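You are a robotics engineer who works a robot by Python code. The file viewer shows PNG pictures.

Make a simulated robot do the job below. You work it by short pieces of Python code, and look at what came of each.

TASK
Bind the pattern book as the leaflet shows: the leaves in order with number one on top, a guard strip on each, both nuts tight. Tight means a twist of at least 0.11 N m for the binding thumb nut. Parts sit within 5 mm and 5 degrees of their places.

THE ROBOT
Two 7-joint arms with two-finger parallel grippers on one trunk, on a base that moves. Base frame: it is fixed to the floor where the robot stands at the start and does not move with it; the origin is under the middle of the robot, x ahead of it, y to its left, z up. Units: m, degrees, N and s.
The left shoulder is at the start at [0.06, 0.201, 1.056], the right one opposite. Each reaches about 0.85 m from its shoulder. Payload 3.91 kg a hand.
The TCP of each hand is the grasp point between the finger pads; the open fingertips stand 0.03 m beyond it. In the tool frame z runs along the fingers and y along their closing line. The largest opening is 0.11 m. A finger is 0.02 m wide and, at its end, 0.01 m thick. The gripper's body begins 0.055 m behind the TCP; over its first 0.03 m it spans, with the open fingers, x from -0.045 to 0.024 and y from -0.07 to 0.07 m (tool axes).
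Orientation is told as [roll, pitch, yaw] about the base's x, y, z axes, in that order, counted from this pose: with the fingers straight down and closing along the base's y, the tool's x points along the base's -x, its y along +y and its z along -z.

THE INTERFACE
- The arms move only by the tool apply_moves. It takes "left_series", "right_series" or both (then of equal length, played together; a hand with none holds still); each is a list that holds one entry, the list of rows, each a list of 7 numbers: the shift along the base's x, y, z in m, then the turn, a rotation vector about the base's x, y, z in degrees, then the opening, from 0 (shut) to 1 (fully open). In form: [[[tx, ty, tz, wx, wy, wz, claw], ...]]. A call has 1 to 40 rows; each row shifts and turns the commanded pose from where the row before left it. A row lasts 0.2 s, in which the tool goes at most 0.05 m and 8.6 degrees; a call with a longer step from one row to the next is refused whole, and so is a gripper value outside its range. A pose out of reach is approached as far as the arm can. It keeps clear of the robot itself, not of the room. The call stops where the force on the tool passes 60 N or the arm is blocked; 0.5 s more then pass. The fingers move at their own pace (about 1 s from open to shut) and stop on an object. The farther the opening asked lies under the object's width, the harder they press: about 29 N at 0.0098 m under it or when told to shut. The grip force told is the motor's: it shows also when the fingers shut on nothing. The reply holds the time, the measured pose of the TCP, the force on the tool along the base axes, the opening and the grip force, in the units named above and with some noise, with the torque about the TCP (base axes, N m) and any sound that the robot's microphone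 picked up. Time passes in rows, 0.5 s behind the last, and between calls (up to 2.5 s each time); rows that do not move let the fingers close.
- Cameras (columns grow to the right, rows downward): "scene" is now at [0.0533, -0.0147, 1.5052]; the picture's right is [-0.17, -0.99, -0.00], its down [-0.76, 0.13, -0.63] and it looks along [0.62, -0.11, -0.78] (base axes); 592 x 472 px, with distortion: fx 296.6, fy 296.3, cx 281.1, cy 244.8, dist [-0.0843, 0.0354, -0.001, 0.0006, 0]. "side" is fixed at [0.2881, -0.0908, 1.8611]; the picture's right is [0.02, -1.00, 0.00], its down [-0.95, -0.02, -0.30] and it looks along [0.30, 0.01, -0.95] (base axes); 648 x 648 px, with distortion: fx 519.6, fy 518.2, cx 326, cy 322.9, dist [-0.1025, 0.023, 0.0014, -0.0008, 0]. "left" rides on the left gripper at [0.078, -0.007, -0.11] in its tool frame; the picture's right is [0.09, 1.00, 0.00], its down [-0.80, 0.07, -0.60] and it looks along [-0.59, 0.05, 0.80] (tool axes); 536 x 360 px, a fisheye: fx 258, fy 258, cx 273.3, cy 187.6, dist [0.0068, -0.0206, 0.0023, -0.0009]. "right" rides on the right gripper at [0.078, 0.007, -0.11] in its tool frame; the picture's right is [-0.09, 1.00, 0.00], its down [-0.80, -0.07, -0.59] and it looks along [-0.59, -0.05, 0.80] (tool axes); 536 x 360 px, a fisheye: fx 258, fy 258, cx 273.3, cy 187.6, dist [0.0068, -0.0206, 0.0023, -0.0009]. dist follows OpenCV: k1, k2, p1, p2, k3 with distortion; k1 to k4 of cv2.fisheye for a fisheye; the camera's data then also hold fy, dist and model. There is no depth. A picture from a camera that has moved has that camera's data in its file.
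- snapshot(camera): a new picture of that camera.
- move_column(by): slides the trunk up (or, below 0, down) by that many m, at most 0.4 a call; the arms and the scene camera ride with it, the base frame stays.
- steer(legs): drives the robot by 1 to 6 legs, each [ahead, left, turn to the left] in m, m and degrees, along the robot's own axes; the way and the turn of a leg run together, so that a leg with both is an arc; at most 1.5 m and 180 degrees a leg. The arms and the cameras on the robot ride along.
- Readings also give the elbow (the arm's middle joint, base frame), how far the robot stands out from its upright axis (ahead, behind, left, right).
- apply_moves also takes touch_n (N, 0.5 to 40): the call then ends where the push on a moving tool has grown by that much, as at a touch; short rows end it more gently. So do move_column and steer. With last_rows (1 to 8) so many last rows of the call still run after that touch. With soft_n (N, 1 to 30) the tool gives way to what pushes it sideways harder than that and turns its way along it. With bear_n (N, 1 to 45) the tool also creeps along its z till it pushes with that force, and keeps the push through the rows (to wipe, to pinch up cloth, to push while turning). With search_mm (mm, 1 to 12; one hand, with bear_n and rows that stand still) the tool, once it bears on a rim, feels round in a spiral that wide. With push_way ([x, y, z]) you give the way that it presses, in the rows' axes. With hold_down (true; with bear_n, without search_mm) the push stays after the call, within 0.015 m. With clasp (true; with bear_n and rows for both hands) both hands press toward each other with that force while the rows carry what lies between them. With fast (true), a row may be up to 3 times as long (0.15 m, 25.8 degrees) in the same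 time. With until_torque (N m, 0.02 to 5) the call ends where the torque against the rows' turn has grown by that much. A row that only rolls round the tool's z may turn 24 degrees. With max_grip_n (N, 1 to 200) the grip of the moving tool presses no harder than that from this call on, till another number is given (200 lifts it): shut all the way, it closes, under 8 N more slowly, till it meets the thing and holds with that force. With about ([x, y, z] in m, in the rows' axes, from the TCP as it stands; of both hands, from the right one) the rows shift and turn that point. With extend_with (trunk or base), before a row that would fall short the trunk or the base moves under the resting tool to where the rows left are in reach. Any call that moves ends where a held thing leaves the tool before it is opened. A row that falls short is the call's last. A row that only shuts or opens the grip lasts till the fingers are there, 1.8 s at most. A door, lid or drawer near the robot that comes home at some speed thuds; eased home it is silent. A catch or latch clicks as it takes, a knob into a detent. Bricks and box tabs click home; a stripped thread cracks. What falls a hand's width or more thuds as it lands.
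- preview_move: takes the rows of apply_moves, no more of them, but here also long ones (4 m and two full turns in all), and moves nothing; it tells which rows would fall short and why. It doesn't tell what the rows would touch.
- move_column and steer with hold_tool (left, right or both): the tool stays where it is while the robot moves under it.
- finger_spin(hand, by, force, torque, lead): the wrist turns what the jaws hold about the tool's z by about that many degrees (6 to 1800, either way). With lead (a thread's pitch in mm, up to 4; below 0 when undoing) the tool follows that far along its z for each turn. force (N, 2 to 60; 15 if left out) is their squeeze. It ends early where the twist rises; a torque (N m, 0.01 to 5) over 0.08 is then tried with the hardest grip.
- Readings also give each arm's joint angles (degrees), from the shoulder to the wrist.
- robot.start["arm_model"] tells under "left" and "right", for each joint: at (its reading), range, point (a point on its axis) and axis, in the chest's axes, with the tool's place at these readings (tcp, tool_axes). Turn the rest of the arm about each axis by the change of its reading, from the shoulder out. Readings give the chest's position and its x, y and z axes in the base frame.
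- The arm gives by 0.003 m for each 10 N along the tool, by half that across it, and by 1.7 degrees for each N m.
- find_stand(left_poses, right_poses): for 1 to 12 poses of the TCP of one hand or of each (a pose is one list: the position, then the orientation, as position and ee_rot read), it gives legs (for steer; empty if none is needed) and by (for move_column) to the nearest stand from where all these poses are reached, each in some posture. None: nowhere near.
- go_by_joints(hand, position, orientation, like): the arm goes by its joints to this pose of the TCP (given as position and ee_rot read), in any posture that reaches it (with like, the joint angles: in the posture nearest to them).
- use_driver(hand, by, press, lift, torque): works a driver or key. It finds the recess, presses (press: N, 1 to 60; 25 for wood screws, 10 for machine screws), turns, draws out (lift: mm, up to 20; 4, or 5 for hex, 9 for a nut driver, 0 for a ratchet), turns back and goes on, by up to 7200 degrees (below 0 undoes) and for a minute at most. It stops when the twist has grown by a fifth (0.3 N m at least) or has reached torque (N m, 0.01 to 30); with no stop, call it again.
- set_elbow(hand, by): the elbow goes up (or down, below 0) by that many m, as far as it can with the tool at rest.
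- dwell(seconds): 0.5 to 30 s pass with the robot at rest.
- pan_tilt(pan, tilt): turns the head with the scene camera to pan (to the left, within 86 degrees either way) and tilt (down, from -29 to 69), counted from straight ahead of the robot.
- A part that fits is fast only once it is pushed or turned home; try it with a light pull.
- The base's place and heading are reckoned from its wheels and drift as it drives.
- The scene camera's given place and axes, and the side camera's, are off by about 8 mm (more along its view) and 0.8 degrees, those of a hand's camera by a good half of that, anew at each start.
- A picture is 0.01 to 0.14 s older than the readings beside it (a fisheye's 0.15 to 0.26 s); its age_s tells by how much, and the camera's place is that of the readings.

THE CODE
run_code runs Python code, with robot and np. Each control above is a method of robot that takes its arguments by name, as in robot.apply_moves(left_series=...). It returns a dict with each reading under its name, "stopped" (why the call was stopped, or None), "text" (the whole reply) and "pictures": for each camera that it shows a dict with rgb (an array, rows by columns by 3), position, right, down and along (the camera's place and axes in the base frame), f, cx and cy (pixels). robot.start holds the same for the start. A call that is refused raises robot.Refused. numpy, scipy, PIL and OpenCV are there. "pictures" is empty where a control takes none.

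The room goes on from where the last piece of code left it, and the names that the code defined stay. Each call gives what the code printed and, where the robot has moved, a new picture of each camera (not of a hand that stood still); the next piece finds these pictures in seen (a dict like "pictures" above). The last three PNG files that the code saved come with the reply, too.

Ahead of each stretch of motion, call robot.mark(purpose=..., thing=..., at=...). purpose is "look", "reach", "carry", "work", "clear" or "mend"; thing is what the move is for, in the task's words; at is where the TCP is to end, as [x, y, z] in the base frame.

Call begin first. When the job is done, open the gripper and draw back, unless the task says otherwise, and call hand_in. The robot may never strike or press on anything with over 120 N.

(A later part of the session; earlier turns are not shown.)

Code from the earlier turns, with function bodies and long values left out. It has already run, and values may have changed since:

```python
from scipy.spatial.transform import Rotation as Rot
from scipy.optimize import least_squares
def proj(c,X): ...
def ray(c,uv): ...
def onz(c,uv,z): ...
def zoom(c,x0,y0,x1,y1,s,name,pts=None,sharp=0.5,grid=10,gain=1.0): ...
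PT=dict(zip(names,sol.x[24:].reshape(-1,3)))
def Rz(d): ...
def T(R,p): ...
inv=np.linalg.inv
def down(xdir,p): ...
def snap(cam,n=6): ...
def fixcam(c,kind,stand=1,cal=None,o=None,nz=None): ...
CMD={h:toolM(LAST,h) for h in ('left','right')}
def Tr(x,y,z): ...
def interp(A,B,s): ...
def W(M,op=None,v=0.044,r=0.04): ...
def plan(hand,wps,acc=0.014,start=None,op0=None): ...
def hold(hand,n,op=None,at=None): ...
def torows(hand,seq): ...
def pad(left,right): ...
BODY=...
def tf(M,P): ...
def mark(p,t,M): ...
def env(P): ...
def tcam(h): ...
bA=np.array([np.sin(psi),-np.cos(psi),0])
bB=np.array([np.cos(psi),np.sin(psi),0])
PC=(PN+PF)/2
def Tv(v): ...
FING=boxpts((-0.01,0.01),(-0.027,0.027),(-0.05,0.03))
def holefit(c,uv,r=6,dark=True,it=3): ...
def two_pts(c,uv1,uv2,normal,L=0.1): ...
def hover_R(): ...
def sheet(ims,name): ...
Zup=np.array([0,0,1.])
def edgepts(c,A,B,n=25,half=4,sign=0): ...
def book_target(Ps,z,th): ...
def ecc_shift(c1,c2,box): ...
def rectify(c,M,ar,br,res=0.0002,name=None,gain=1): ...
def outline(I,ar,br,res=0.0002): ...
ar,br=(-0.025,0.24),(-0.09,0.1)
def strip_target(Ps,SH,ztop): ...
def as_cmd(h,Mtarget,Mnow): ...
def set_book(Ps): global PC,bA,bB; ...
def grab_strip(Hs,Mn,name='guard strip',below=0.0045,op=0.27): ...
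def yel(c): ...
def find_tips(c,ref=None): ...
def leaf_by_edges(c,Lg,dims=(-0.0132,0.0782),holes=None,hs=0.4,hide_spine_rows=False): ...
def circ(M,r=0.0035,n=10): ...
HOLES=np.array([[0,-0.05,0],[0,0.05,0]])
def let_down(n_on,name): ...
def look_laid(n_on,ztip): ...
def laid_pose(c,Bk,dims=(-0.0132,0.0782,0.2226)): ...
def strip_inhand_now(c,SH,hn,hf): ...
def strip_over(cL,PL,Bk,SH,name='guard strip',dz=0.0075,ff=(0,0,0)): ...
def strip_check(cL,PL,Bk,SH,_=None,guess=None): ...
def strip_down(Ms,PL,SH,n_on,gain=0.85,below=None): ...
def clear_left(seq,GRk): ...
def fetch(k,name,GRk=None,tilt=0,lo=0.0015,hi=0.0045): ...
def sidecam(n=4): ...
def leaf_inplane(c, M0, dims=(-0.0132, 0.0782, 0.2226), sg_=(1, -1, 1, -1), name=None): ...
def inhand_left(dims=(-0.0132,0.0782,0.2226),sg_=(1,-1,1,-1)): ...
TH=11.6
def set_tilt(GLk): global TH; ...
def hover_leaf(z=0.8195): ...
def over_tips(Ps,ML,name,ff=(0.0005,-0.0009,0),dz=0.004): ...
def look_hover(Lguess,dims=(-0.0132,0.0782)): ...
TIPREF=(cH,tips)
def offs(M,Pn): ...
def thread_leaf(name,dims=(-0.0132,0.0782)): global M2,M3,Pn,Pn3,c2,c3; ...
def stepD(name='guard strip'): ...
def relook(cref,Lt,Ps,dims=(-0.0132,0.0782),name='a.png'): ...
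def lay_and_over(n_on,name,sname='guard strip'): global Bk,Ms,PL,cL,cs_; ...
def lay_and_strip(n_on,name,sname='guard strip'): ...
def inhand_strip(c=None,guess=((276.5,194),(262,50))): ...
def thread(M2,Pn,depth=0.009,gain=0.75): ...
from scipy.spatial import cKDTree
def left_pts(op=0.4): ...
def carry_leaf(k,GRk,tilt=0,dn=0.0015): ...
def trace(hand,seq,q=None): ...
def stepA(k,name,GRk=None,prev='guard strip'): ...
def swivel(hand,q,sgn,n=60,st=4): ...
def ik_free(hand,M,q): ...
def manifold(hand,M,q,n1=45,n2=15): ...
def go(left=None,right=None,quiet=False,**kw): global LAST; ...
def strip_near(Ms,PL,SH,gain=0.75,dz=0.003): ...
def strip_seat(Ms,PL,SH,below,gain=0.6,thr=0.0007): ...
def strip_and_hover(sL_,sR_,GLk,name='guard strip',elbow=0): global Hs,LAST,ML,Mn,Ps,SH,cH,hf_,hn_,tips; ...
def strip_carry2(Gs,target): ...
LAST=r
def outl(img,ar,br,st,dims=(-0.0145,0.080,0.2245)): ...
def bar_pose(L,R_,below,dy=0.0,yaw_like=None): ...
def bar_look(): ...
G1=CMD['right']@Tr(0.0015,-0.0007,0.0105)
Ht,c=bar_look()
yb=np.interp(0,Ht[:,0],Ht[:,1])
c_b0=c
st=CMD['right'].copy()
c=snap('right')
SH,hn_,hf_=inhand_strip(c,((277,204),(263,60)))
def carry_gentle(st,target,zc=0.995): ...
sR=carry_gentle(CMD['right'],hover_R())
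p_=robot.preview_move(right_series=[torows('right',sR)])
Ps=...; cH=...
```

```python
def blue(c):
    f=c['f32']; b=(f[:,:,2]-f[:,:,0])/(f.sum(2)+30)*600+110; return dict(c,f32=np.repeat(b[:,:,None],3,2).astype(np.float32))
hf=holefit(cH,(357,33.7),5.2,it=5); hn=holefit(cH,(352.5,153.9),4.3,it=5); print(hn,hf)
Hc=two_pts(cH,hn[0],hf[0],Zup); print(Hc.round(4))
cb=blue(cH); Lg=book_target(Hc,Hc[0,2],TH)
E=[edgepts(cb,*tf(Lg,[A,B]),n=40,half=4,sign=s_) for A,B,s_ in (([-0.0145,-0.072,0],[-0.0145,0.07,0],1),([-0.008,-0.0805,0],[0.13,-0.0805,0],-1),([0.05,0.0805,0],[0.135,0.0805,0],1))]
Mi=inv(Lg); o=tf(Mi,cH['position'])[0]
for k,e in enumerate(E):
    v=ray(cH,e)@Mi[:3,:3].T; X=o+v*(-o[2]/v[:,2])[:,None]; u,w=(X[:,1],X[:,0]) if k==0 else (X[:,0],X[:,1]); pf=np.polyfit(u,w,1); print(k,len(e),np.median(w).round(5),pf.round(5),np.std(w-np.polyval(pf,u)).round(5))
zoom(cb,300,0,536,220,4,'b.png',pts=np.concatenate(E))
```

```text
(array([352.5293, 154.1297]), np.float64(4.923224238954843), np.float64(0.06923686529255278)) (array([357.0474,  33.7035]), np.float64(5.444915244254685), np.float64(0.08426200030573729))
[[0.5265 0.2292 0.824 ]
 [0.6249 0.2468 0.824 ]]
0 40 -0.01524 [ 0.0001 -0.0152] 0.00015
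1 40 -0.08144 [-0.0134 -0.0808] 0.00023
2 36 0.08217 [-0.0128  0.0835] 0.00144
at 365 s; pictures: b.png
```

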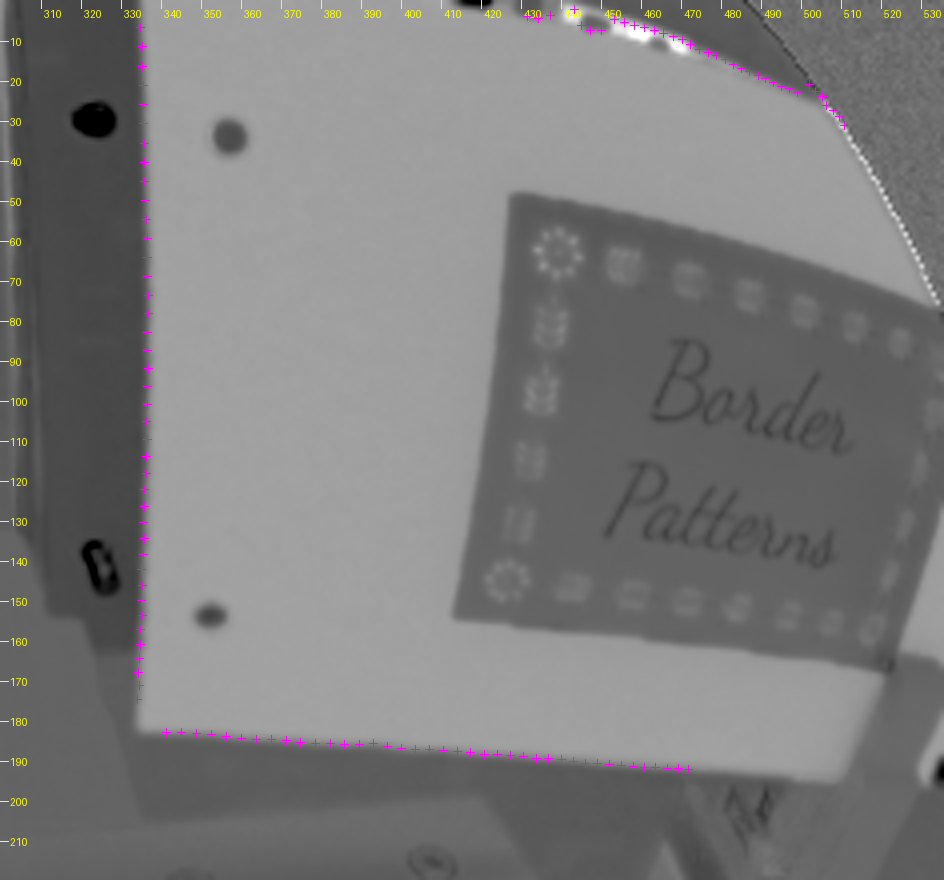

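```python
def onplane(c,uv,M):
    Mi=inv(M); o=tf(Mi,c['position'])[0]; v=ray(c,uv)@Mi[:3,:3].T; return o+v*(-o[2]/v[:,2])[:,None]
cor=onplane(cH,np.array([[427.3,48.2],[412.8,154.2],[521.5,166.5]]),Lg); print(cor.round(4))
CV=[-0.0152,-0.0812,cor[:2,0].mean(),cor[1:,1].mean(),cor[0,1]]
def cover_segs(d): return [([d[0],-0.072,0],[d[0],0.07,0],1,0),([-0.008,d[1],0],[0.13,d[1],0],-1,1),([d[2],-0.04,0],[d[2],0.04,0],-1,0),([0.06,d[3],0],[0.16,d[3],0],1,1),([0.06,d[4],0],[0.14,d[4],0],-1,1)]
def cover_fit(c,M,d,holes=None,free=False):
    cb=blue(c); d=np.array(d)
    for half in (5,2):
        sg=cover_segs(d); E=[edgepts(cb,*tf(M,[A,B]),n=36,half=half,sign=s_) for A,B,s_,_ in sg]
        E=[e[~((e[:,0]<np.interp(e[:,1],[128,132,153,154,210],[280,312,315,326,339]))&(e[:,1]>128))] if len(e) else e for e in E]; M0=M; d0=d
        M_=lambda p:M0@T(Rot.from_rotvec(p[3:6]).as_matrix(),p[:3])
        def f(p):
            Mx=M_(p); dd=d0+p[6:]*free; out=[p[6:]*(1 if free else 1e3)]
            for k,e in enumerate(E):
                if len(e): out.append((onplane(c,e,Mx)[:,sg[k][3]]-dd[k])/0.0003)
            if holes is not None: out.append(((proj(c,tf(Mx,HOLES))-holes)/0.1).ravel())
            out.append([np.arcsin(Mx[2,1])/0.003]); return np.concatenate(out)
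        s=least_squares(f,np.zeros(11),x_scale=1e-3,loss='cauchy'); M=M_(s.x); d=d0+s.x[6:]*free
    return M,d,np.median(np.abs(s.fun)),[len(e) for e in E]
ML,CV,md,ne=cover_fit(cH,Lg,CV,np.array([hn[0],hf[0]]),True); print(CV.round(4),md,ne,np.degrees(np.arcsin(ML[2,:2])),tf(ML,HOLES).round(4))
M2,_,md,ne=cover_fit(cH,Tr(0.001,0.001,0.001)@ML,CV); print(md,(tf(M2,HOLES)-tf(ML,HOLES))*1000)
print('TCP in cover frame',(inv(ML)@CMD['left']).round(4))
```

```text
[[ 0.0537  0.0448  0.    ]
 [ 0.0538 -0.0461  0.    ]
 [ 0.187  -0.0462  0.    ]]
[-0.0152 -0.0809  0.0529 -0.0461  0.0458] 0.33595055032057675 [36, 36, 36, 36, 36] [12.6337 -0.0006] [[0.5265 0.2292 0.824 ]
 [0.6249 0.2468 0.824 ]]
0.34588886567269006 [[-0.0427 -0.0488 -0.0512]
 [-0.0536  0.012  -0.0346]]
TCP in cover frame [[-0.9998  0.0169  0.004   0.1918]
 [ 0.004   0.0006  1.     -0.0717]
 [ 0.0169  0.9999 -0.0006 -0.0068]
 [ 0.      0.      0.      1.    ]]
at 365 s; pictures: none, as the robot has not moved
```

```python
TH=float(np.degrees(np.arcsin(ML[2,0]))); PsC=Ps-bA*0.0006
def relook_c(Lt,name='a.png'):
    c=snap('right',6); c=dict(cH,f32=c['f32'],rgb=c['rgb']); M,_,md,ne=cover_fit(c,Lt,CV)
    sh=np.mean([ecc_shift(cH,c,b)[0] for b in ((30,40,90,110),(95,95,135,140))],0)*0.6; Pn=onz(c,proj(c,Ps)+sh,Ps[0,2])
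    print('bg shift',sh.round(2),'holes minus tips (a,b,z) mm',(offs(M,Pn)*1000).round(2).tolist(),'tilt',np.degrees(np.arcsin(M[2,:2])).round(2),'fit',round(md,2),ne)
    pr=proj(c,Pn); sheet([zoom(c,p[0]-14,p[1]-14,p[0]+15,p[1]+15,12,None,grid=5,sharp=0,pts=np.r_[proj(c,circ(M)),[p]],gain=1.2) for p in pr[::-1]],name)
    return M,Pn,c
Lt=over_tips(PsC,ML,'front cover',ff=(0.0004,-0.0007,0),dz=0.008); M2,Pn,c2=relook_c(Lt)
```

```text
left [0.5369, 0.0598, 0.8569] err mm [ 1.6 -0.9  3.1] deg [-0.42 -0.16  0.17] F [-0.3, -0.8, 0.0] T [-0.1, 0.05, 0.02] open 0.0035 29.3 q [-67, 92, -20, 93, 12, -74, -69]
right [0.5441, 0.2989, 0.89] err mm [ 1.  -0.1 -1.5] deg [ 0.2   0.03 -0.07] F [0.8, -0.3, -0.9] T [0.01, -0.01, 0.0] open 0.0229 29.3 q [12, 61, 31, 61, -50, 73, -104]
t 366.9 chest [0.0807, -0.1536, 1.0558] stopped: None ["left joints allow a turn about the tool's z of: [30.0, -330.0]"]
bg shift [0.19 0.01] holes minus tips (a,b,z) mm [[1.12, 1.34, 7.96], [1.31, 1.32, 7.67]] tilt [12.83 -0.17] fit 0.36 [25, 32, 36, 36, 36]
at 367 s; pictures: scene, left, side, a.png
```

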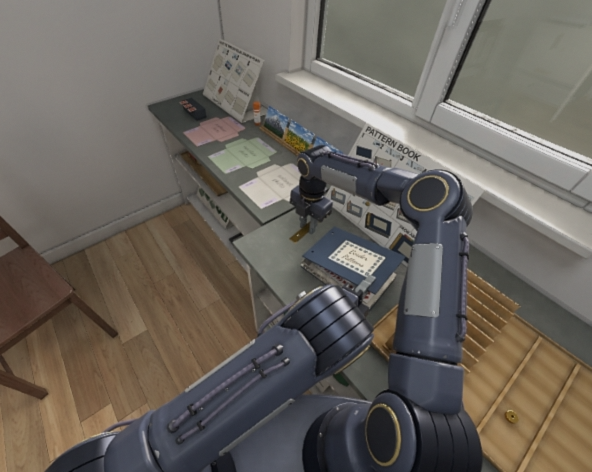

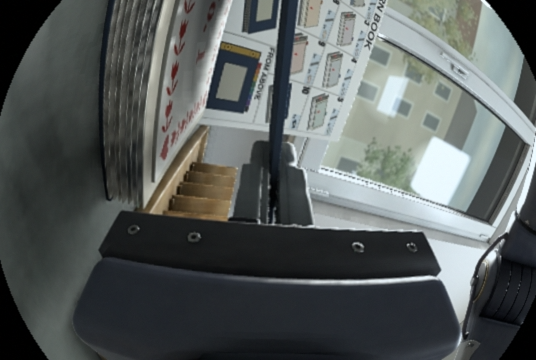

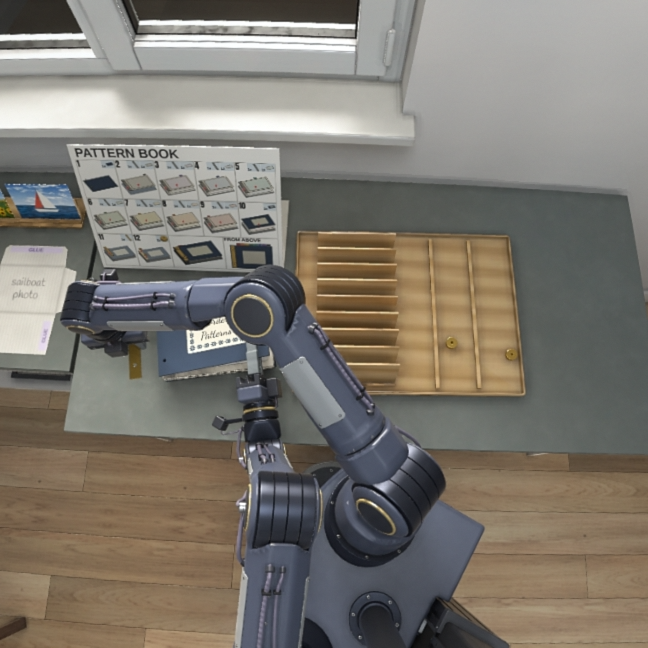

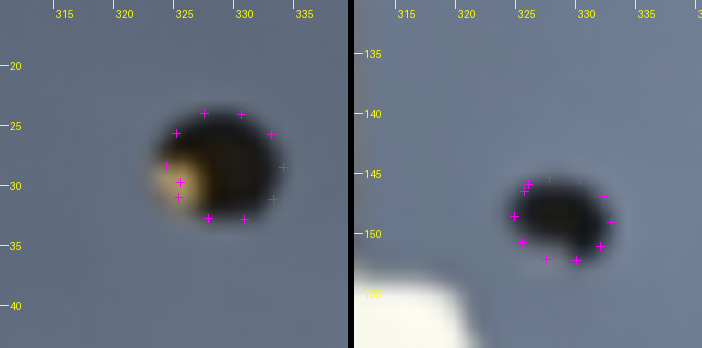

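```python
Gin=inv(M2)@CMD['left']; Hn=tf(M2,HOLES); Pt=Hn+(Pn-bA*0.0006-Hn)*0.8; th0=np.degrees(np.arcsin(M2[2,0]))
L1_=book_target(Pt,Pn[0,2]+0.006,th0); L1_[:3,:3]=Rz(np.degrees(np.arctan2(L1_[1,1],L1_[0,1])-np.arctan2(M2[1,1],M2[0,1])))@M2[:3,:3]
go(left=[(interp(M2,L1_,0.6)@Gin,0),(L1_@Gin,0)]); M2,Pn,c2=relook_c(L1_)
o=offs(M2,Pn-bA*0.0006)
if np.linalg.norm(o[:,:2],axis=1).max()<0.0013:
    Gin=inv(M2)@CMD['left']; d=-(o[:,0].mean()*bA+o[:,1].mean()*bB)*0.6; dz=Pn[0,2]-0.008-M2[2,3]
    seq=[(Tv(d*min(1,0.6+i*0.4)+Zup*dz*s)@M2@Gin,0) for i,s in enumerate((0.08,0.2,0.35,0.5,0.68,0.86,1,1))]
    print('body clearance',env(tf(seq[-1][0],BODY)).round(4)); r=go(left=seq); M3,Pn3,c3=relook_c(Tv(d+Zup*dz)@M2,'b.png')
```

```text
left [0.5343, 0.0609, 0.8526] err mm [-0.  -1.   0.6] deg [-0.22 -0.12  0.29] F [0.4, -0.5, 0.9] T [-0.09, 0.06, -0.02] open 0.0035 28.5 q [-67, 92, -20, 93, 12, -74, -69]
right [0.5441, 0.299, 0.89] err mm [ 1.  -0.  -1.5] deg [ 0.2   0.03 -0.07] F [1.2, -0.2, -1.8] T [-0.04, 0.01, -0.01] open 0.0229 29.1 q [12, 61, 31, 61, -50, 73, -104]
t 367.6 chest [0.0807, -0.1536, 1.0558] stopped: None ["left joints allow a turn about the tool's z of: [30.0, -330.0]"]
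bg shift [0.21 0.  ] holes minus tips (a,b,z) mm [[-0.5, 0.71, 5.98], [-0.14, 0.69, 4.98]] tilt [12.82 -0.57] fit 0.41 [26, 32, 36, 36, 36]
body clearance [0.0242 0.0026 0.2688]
left [0.5346, 0.0606, 0.8411] err mm [ 0.7 -1.4  2.5] deg [-0.1  -0.2   0.11] F [-0.2, -2.5, 0.8] T [-0.03, 0.09, -0.01] open 0.0035 28.9 q [-67, 94, -20, 91, 12, -75, -69]
right [0.5442, 0.2987, 0.8901] err mm [ 1.1 -0.3 -1.4] deg [ 0.2   0.03 -0.07] F [-0.4, -0.2, -1.5] T [0.01, 0.0, 0.02] open 0.0229 28.7 q [12, 61, 31, 61, -50, 73, -104]
t 369.3 chest [0.0806, -0.1539, 1.0558] stopped: None ["left joints allow a turn about the tool's z of: [20.0, -320.0]"]
bg shift [0.19 0.02] holes minus tips (a,b,z) mm [[-0.08, -1.2, -7.45], [0.25, -1.23, -9.49]] tilt [13.19 -1.17] fit 0.53 [26, 32, 36, 36, 36]
at 369 s; pictures: scene, left, side, a.png, b.png
```

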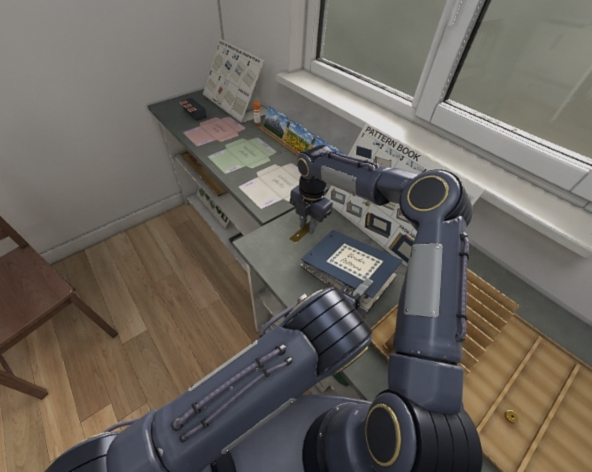

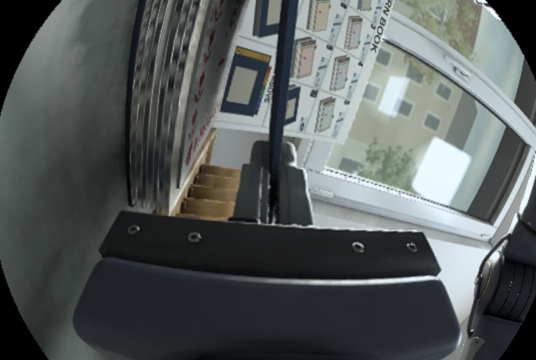

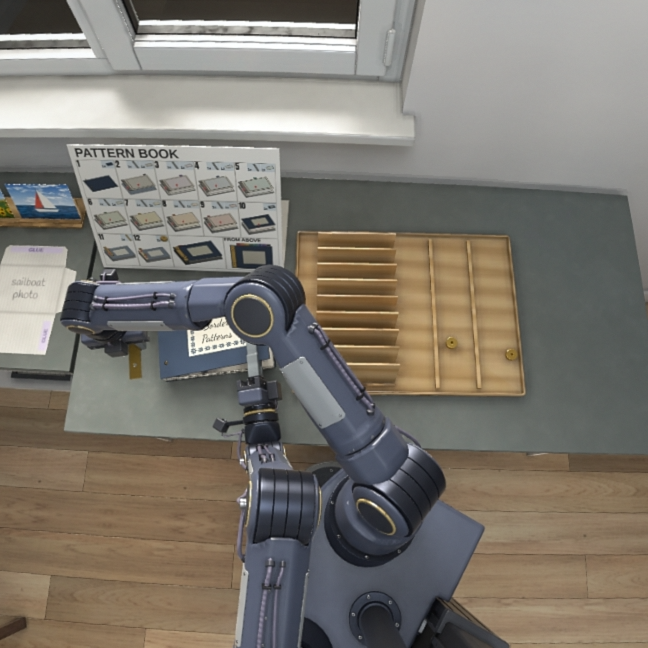

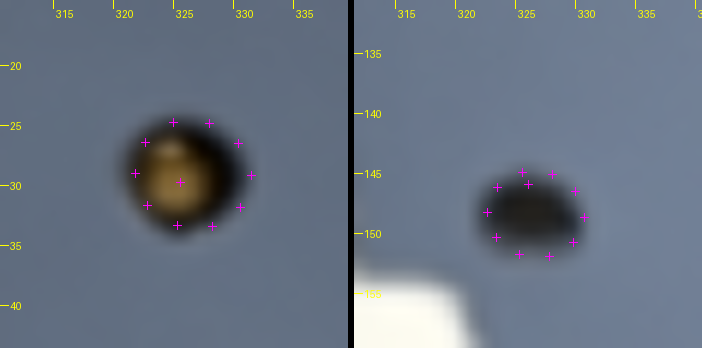

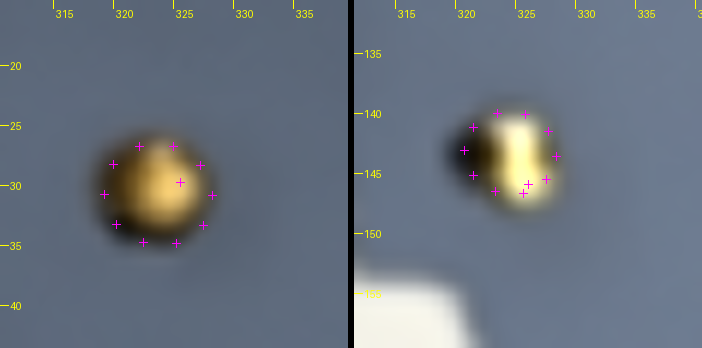

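```python
r=let_down(7.3,'front cover')
cL=fixcam(snap('right',8),'right'); tips=find_tips(cL,TIPREF); P2=two_pts(cL,tips[0],tips[1],Zup); PL=onz(cL,tips,(Ps[0,2]+P2[0,2])/2); print(np.round(tips,2),PL.round(4),P2[0,2])
Bk=book_target(PL,PL[0,2]-0.0135,0); Mc,_,md,ne=cover_fit(cL,Bk@T(Rz(-0.8),[0,-0.001,0]),CV); D=inv(Bk)@Mc
print('below tips',(PL[0,2]-Mc[2,3])*1000,'offset',D[:2,3]*1000,'yaw',np.degrees(np.arctan2(D[1,0],D[0,0])),'tilt',np.degrees(np.arcsin(Mc[2,:2])),md,ne)
sheet([zoom(cL,t[0]-16,t[1]-24,t[0]+10,t[1]+8,13,None,grid=5,sharp=0,pts=[t]) for t in tips[::-1]]+[outline(rectify(cL,Bk,ar,br,0.00045),ar,br,0.00045)],'a.png')
zoom(cL,225,0,305,220,4,'b.png')
```

```text
opening 0.5067401232350347
left [0.4803, 0.0523, 0.8417] err mm [ 0.6 -0.6  3.2] deg [-0.42 -0.16 -0.01] F [1.0, 0.4, 0.8] T [-0.01, -0.03, -0.03] open 0.0556 0.0 q [-68, 93, -19, 103, 13, -85, -68]
right [0.5441, 0.2989, 0.89] err mm [ 1.  -0.1 -1.5] deg [ 0.2   0.03 -0.07] F [0.4, -0.8, -1.4] T [0.06, 0.04, -0.03] open 0.0229 28.8 q [12, 61, 31, 61, -50, 73, -104]
t 372.5 chest [0.0805, -0.1537, 1.0558] stopped: None ["left joints allow a turn about the tool's z of: [20.0, -330.0]"]
[[324.71 145.45]
 [324.71  30.01]] [[0.5247 0.2514 0.8099]
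 [0.623  0.2676 0.8099]] 0.8092904470004005
below tips 14.672017013638738 offset [ 0.7285 -0.7201] yaw -0.8944375962617385 tilt [ 0.0892 -0.6657] 0.5941458958175448 [28, 31, 36, 36, 36]
at 373 s; pictures: scene, left, side, a.png, b.png
```

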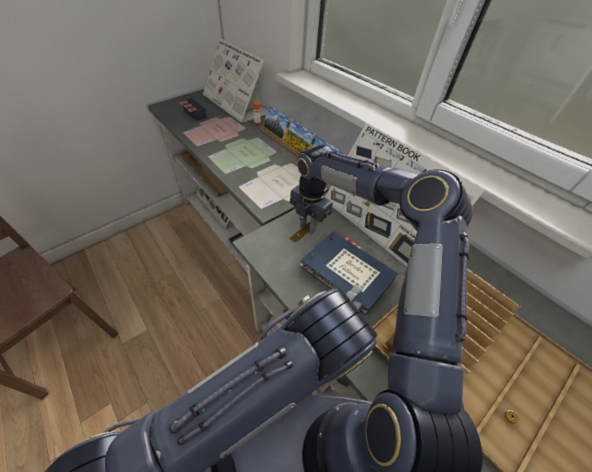

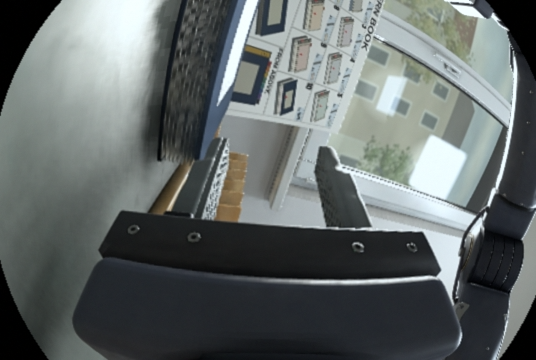

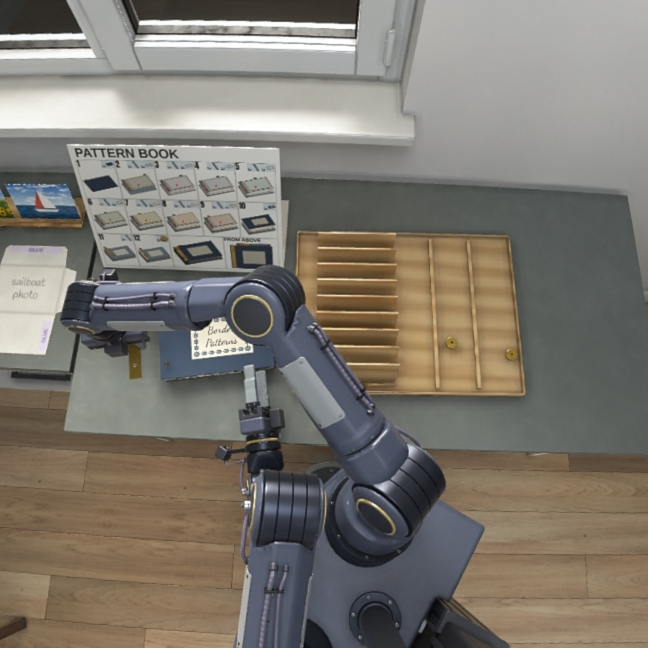

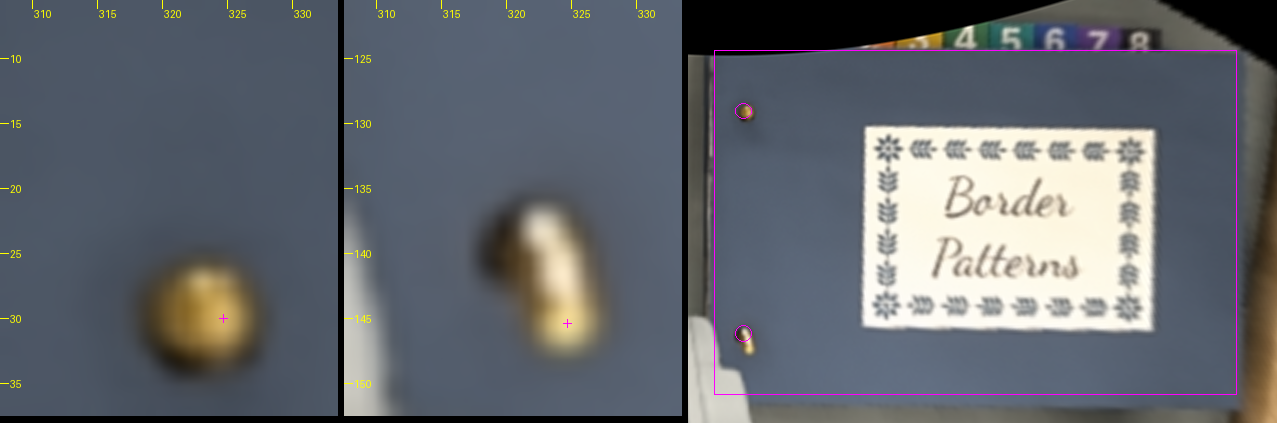

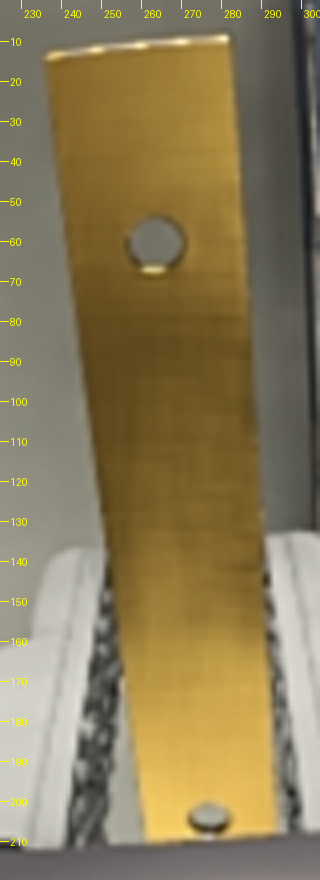

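```python
hn=holefit(cL,(276.9,204.4),4.5,it=5); hf=holefit(cL,(263.7,60.4),7,it=5); print(hn,hf)
SH=two_pts(tcam('right'),hn[0],hf[0],Zup); print(SH.round(4))
Bk=book_target(PL,PL[0,2]-0.0138,0)
Ms,cs_=strip_over(cL,PL,Bk,SH,'brass bar',dz=0.0085,ff=(0.0002,-0.0003,0))
```

```text
(array([276.6807, 204.9808]), np.float64(5.396634897826793), np.float64(0.12613817482709083)) (array([263.5466,  60.4091]), np.float64(7.917554088240166), np.float64(0.07699461939663982))
[[-0.0403 -0.0003  0.019 ]
 [ 0.0597  0.0004  0.019 ]]
left [0.4795, 0.0526, 0.8403] err mm [-0.2 -0.3  1.8] deg [-0.42 -0.16  0.09] F [0.7, -0.4, 0.9] T [-0.02, 0.0, 0.02] open 0.0556 0.1 q [-68, 93, -19, 103, 13, -85, -68]
right [0.563, 0.2583, 0.8378] err mm [-0.5  0.8 -1.2] deg [ 0.4   0.19 -0.  ] F [-0.6, 0.7, -0.3] T [0.02, 0.02, -0.02] open 0.0229 29.1 q [18, 61, 29, 70, -52, 64, -103]
t 374.3 chest [0.0806, -0.1538, 1.0558] stopped: None ["right joints allow a turn about the tool's z of: [250.0, -70.0]"]
tips minus holes (tool) mm [[1.3, 0.65, 9.85], [0.99, 0.75, 9.64]] rms 0.44 adj [0.2 1.8 0.5] [0.02 0.02 0.01]
at 374 s; pictures: scene, right, side, a.png
```

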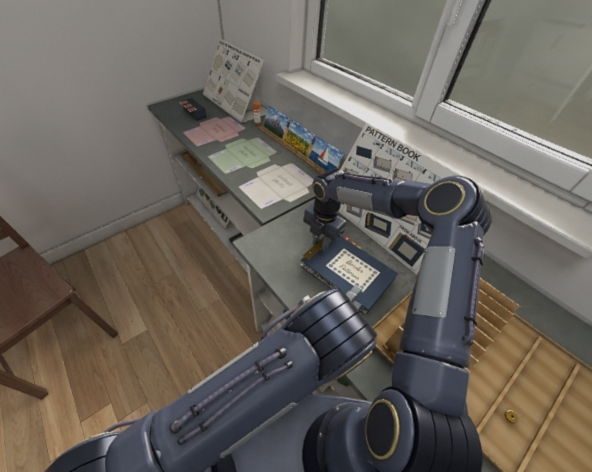

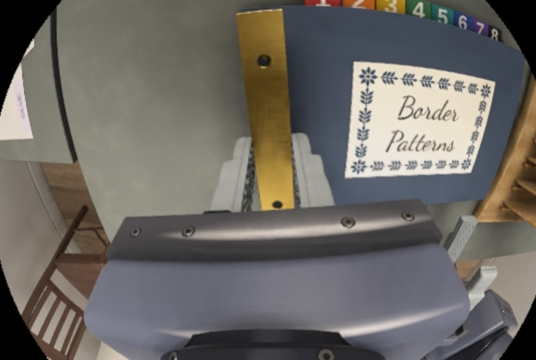

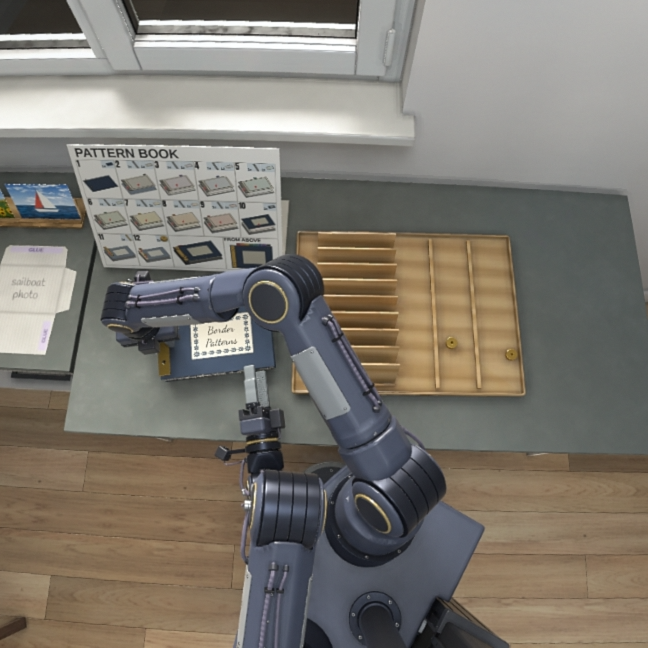

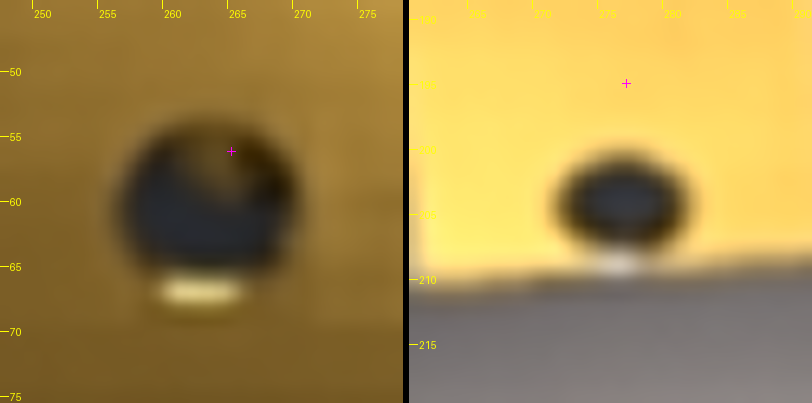

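```python
Ms,cs_=strip_near(Ms,PL,SH,gain=0.8,dz=0.005)
d=tf(inv(Ms),PL)-SH
if np.linalg.norm(d[:,:2],axis=1).max()<0.0013:
    Hn=tf(Ms,SH); Pt=PL.copy(); Pt[:,:2]=Hn[:,:2]+(PL-Hn)[:,:2]*0.5
    T2=as_cmd('right',strip_target(Pt,SH,PL[0,2]-0.0138+0.001+0.0095),Ms); st=CMD['right']; dz=T2[2,3]-st[2,3]
    r=go(right=[(Tr(0,0,-dz*(1-s))@T2,0) for s in (0.12,0.3,0.5,0.7,0.88,1,1)]); c=snap('right',4); zoom(c,200,0,400,225,4,'b.png')
```

```text
left [0.4796, 0.0526, 0.8403] err mm [-0.1 -0.3  1.8] deg [-0.42 -0.16  0.09] F [-0.7, 0.4, -0.3] T [-0.01, -0.02, -0.01] open 0.0556 0.1 q [-68, 93, -19, 103, 13, -85, -68]
right [0.5652, 0.2589, 0.8328] err mm [ 0.8  1.7 -1.4] deg [0.17 0.17 0.04] F [0.1, 0.4, -0.4] T [0.03, 0.03, 0.02] open 0.0229 29.5 q [18, 61, 29, 69, -52, 64, -103]
t 375.1 chest [0.0806, -0.1538, 1.0558] stopped: None ["right joints allow a turn about the tool's z of: [250.0, -70.0]"]
tips minus holes (tool) mm [[0.36, -0.0, 4.45], [0.05, 0.17, 4.63]] rms 0.45 adj [ 0.3  2.3 -0.1] [ 0.07 -0.01 -0.02]
left [0.4795, 0.0526, 0.8403] err mm [-0.2 -0.3  1.8] deg [-0.42 -0.16  0.09] F [-0.7, -0.1, 0.2] T [0.02, -0.02, 0.02] open 0.0556 0.1 q [-68, 93, -19, 103, 13, -85, -68]
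right [0.5643, 0.2561, 0.8261] err mm [-0.3 -1.  -0.3] deg [-0.07  0.02  0.09] F [0.3, -0.2, -1.2] T [-0.01, 0.02, -0.03] open 0.0229 28.9 q [18, 62, 28, 70, -53, 63, -103]
t 376.5 chest [0.0806, -0.1538, 1.0558] stopped: None ["right joints allow a turn about the tool's z of: [250.0, -70.0]"]
at 377 s; pictures: scene, right, side, a.png, b.png
```

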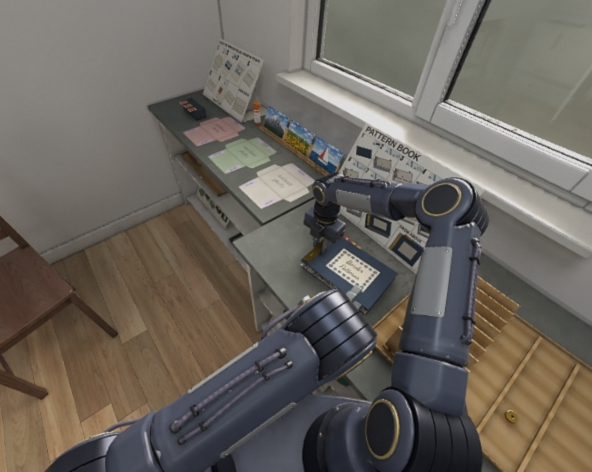

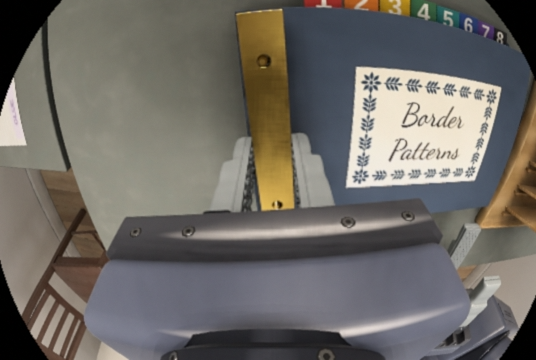

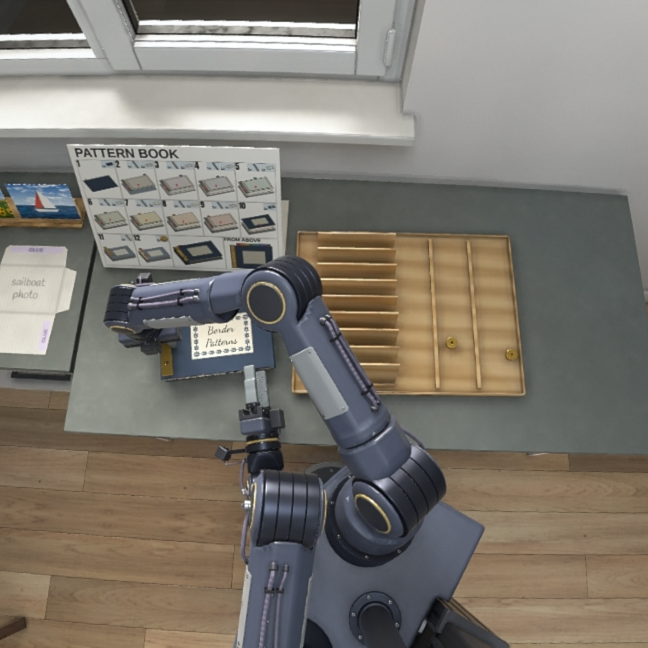

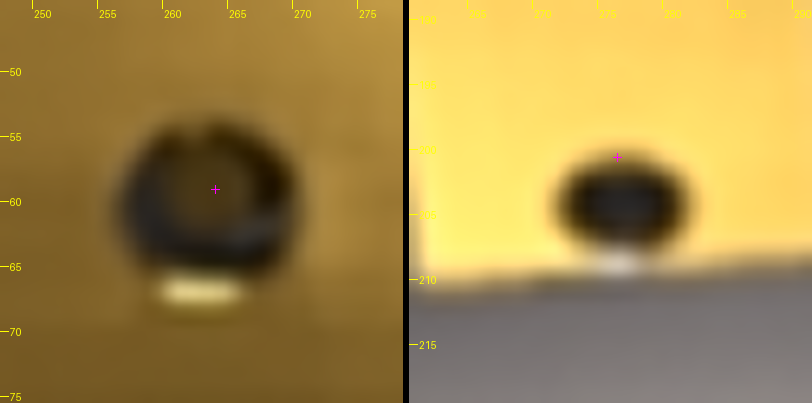

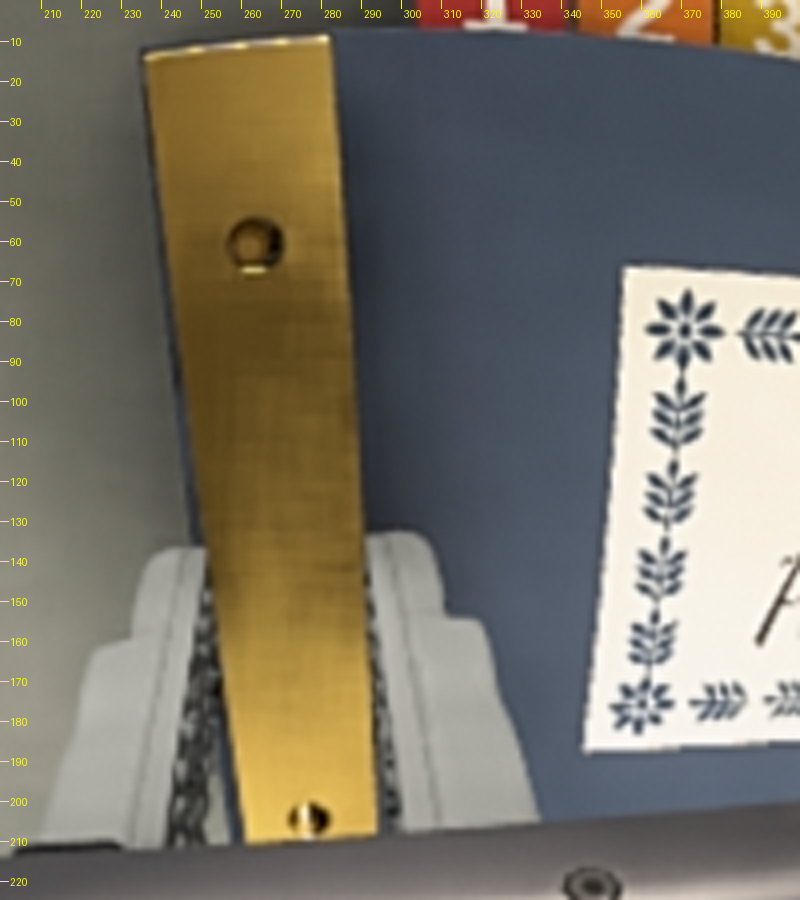

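```python
Ms,cs_=strip_check(cL,PL,Bk,SH); gap=tf(inv(Ms),[Bk[:3,3]])[0,2]-0.0285; print('fingertips over cover',gap)
Tg=Tr(0,0,-max(0,min(0.003,gap-0.001)))@CMD['right']
r=go(right=[(Tg,0),(Tg,0)],quiet=True); print(r['right_contact_force']); mark('clear','brass bar',Tg); r=go(right=[(Tg,0.29)])
c=fixcam(snap('right',6),'right'); zoom(c,200,0,400,225,4,'b.png'); c_bar=c
```

```text
tips minus holes (tool) mm [[-0.1, -0.82, -1.59], [-0.41, -0.7, -1.34]] rms 0.47 adj [0.8 1.1 0.7] [0.   0.03 0.03]
fingertips over cover 0.0028699011013890406
[-0.7, 0.5, -0.3]
left [0.4795, 0.0526, 0.8403] err mm [-0.2 -0.3  1.8] deg [-0.42 -0.16  0.09] F [0.4, -0.7, 1.1] T [0.0, -0.01, -0.03] open 0.0556 0.0 q [-68, 93, -19, 103, 13, -85, -68]
right [0.5645, 0.257, 0.8243] err mm [-0.1 -0.1 -0.2] deg [0.01 0.14 0.09] F [-0.2, -0.3, 0.4] T [0.0, 0.0, -0.02] open 0.0323 0.0 q [18, 62, 28, 69, -53, 63, -103]
t 378.0 chest [0.0805, -0.1539, 1.0558] stopped: None ['left_mean force: [-0.02, -0.31, -0.19]', 'right_mean force: [0.18, -0.32, -0.07]', "right joints allow a turn about the tool's z of: [250.0, -70.0]"]
at 378 s; pictures: scene, right, side, a.png, b.png
```

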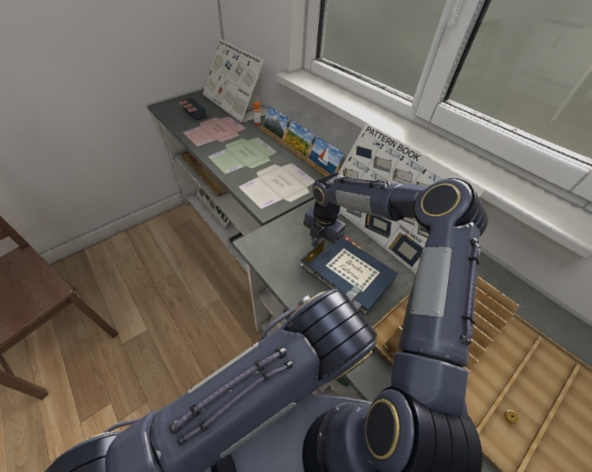

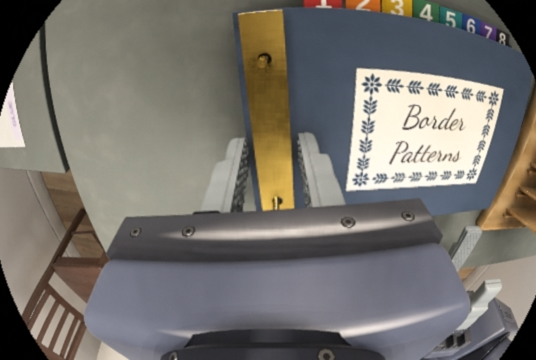

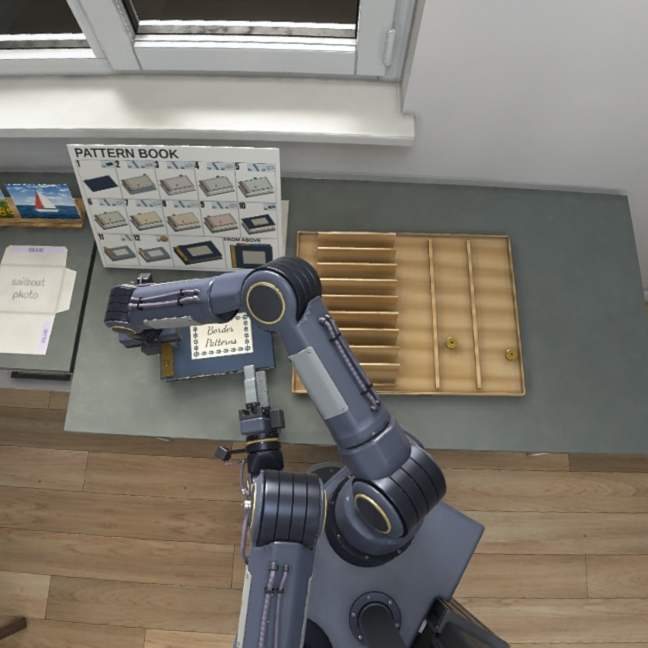

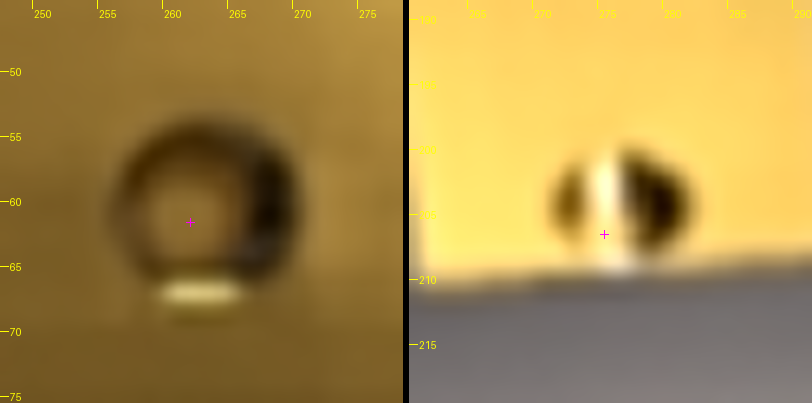

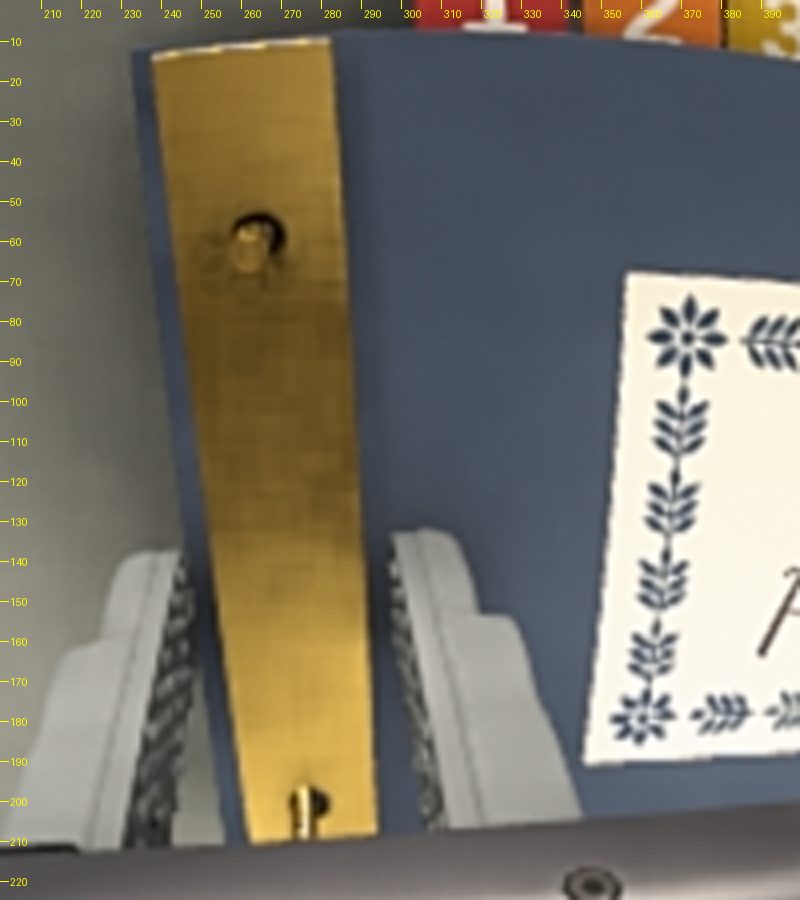

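```python
cl=fixcam(snap('left',8),'left'); set_book(PL)
Bm=book_target(PL,0,0)
zs=(0.7625,0.7665,0.78,0.792,0.796)
P=np.array([[0.2255,-0.0805,z] for z in zs]+[[0.2225,-0.0775,z] for z in zs])
zoom(cl,140,110,230,180,12,'a.png',pts=proj(cl,tf(Bm,P)),gain=1.3)
# the near face, straightened
Mf=Bm@T(np.c_[[1,0,0],[0,0,1],[0,-1,0]],[0,-0.0805,0])
im=rectify(cl,Mf,(0.06,0.245),(0.755,0.805),0.00018,gain=1.3); im.save('b.png'); print(tf(inv(Bm),cl['position']))
```

```text
[[ 0.1097 -0.2436  0.8172]]
at 378 s; pictures: a.png, b.png
```

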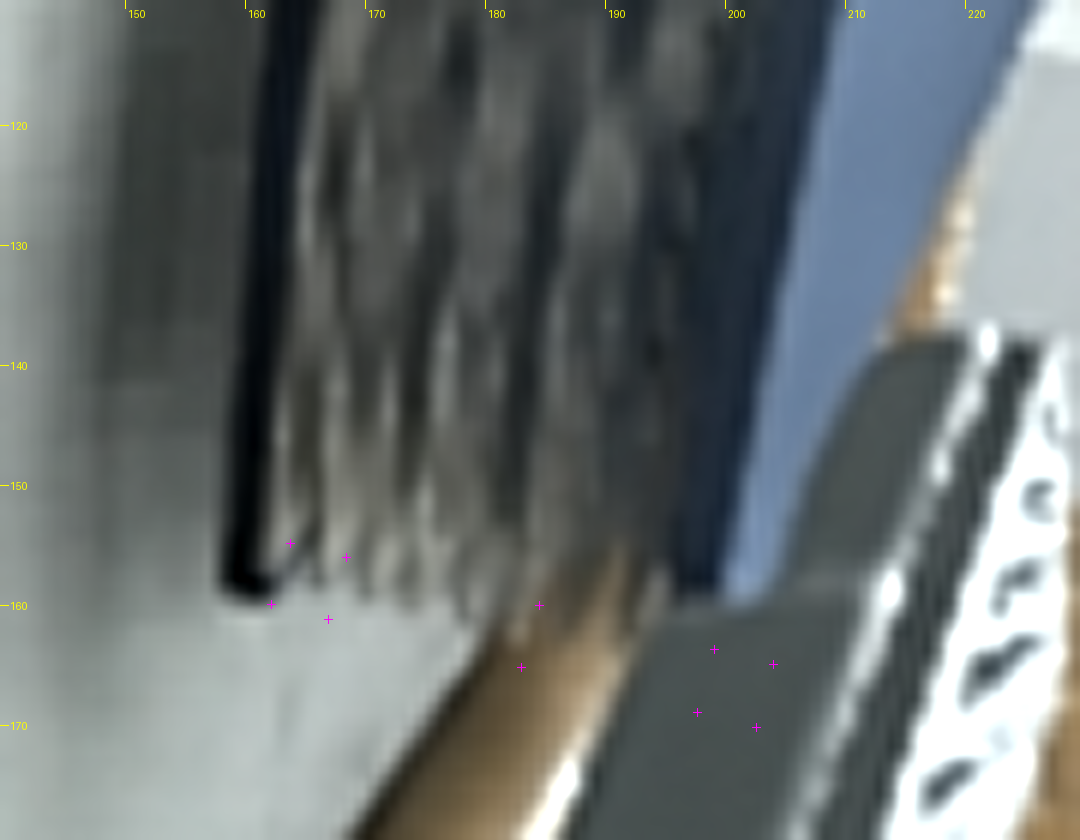

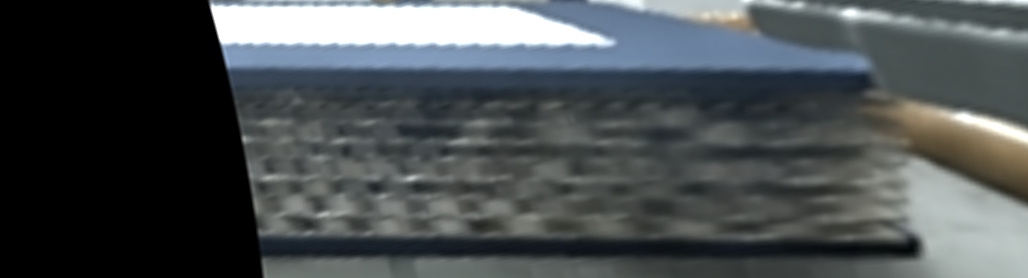

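```python
ZF=0.7678; ZN=0.7785
def nut_pose(p,zfloor=ZF,gap=0.002,xdir=(0,-1,0)): return down(np.array(xdir,float),np.r_[p[:2],zfloor+gap+0.0285])
def to_nut(p,h=0.03,op=0.29):
    st=CMD['right']; Gn=nut_pose(p); up_=st.copy(); up_[2,3]=0.93; ov=Gn.copy(); ov[2,3]=0.935
    mid=interp(up_,ov,0.5); mid[:3,3]=[0.655,-0.04,0.945]
    return plan('right',[W(up_,op,v=0.035,r=0.06),W(mid,op,r=0.12),W(ov,op,r=0.06),W(Tr(0,0,h)@Gn,op,v=0.035)])
sR=to_nut(PT['nutA'])
# left: lower fingertip onto the cover
pit=np.radians(20); zl=bB*np.cos(pit)-Zup*np.sin(pit); yl=Zup*np.cos(pit)+bB*np.sin(pit); Rl=np.c_[np.cross(yl,zl),yl,zl]
wl=LAST['left_opening']/2; tipL=np.array([0,-(wl+0.0105),0.027]); zc=PL[0,2]-0.014
Pp=np.r_[(PC+bA*0.18-bB*0.058)[:2],zc]; HL=T(Rl,Pp-Rl@tipL); print(HL.round(3),CMD['left'].round(3))
pre=Tr(0,0,0.006)@HL; sL=hold('left',4)+plan('left',[W(Tv(-bB*0.02+Zup*0.012)@pre,v=0.02,r=0.012),W(pre,v=0.012)],acc=0.008)
fl=np.array([[x,-(wl+y),z] for x in (-0.01,0.01) for y,z in ((0.0105,0.028),(0.012,0.02),(0.019,0.008),(0.019,-0.05))])
def low_over_book(M):
    P=tf(M,fl); b=(P-PC)@bB; return np.min(np.where(b>-0.088,P[:,2]-zc,9))
print([round(low_over_book(M),4) for M,_ in sL],min(env(tf(M,BODY))[1] for M,_ in sL))
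l_,r_=pad(sL,sR); lp=lambda M:tf(M,np.r_[BODY,[[x,y,z] for x in (-0.01,0.01) for y in (-0.046,0.046) for z in (-0.05,0,0.03)]])
print('hands apart',min(cKDTree(lp(a[0])).query(tf(b[0],np.r_[BODY,FING]))[0].min() for a,b in zip(l_,r_)),'lowest fingertip over rack',min(M[2,3]-0.03 for M,_ in sR if -0.29<M[1,3]<0))
p_=robot.preview_move(left_series=[torows('left',l_)],right_series=[torows('right',r_)]); print(p_['text'])
```

```text
[[-0.163  0.337  0.927  0.534]
 [ 0.987  0.056  0.153  0.07 ]
 [-0.     0.94  -0.342  0.841]
 [ 0.     0.     0.     1.   ]] [[-0.162 -0.034  0.986  0.48 ]
 [ 0.966  0.199  0.166  0.053]
 [-0.202  0.979  0.     0.839]
 [ 0.     0.     0.     1.   ]]
[np.float64(9.0), np.float64(9.0), np.float64(9.0), np.float64(9.0), np.float64(9.0), np.float64(9.0), np.float64(9.0), np.float64(9.0), np.float64(0.0099), np.float64(0.0121), np.float64(0.0144), np.float64(0.0163), np.float64(0.0128), np.float64(0.0064), np.float64(0.0045)] 0.002613968390770105
hands apart 0.07347294262252545 lowest fingertip over rack 0.9079829179266514
every row is in reach
at 378 s; pictures: scene, side
```

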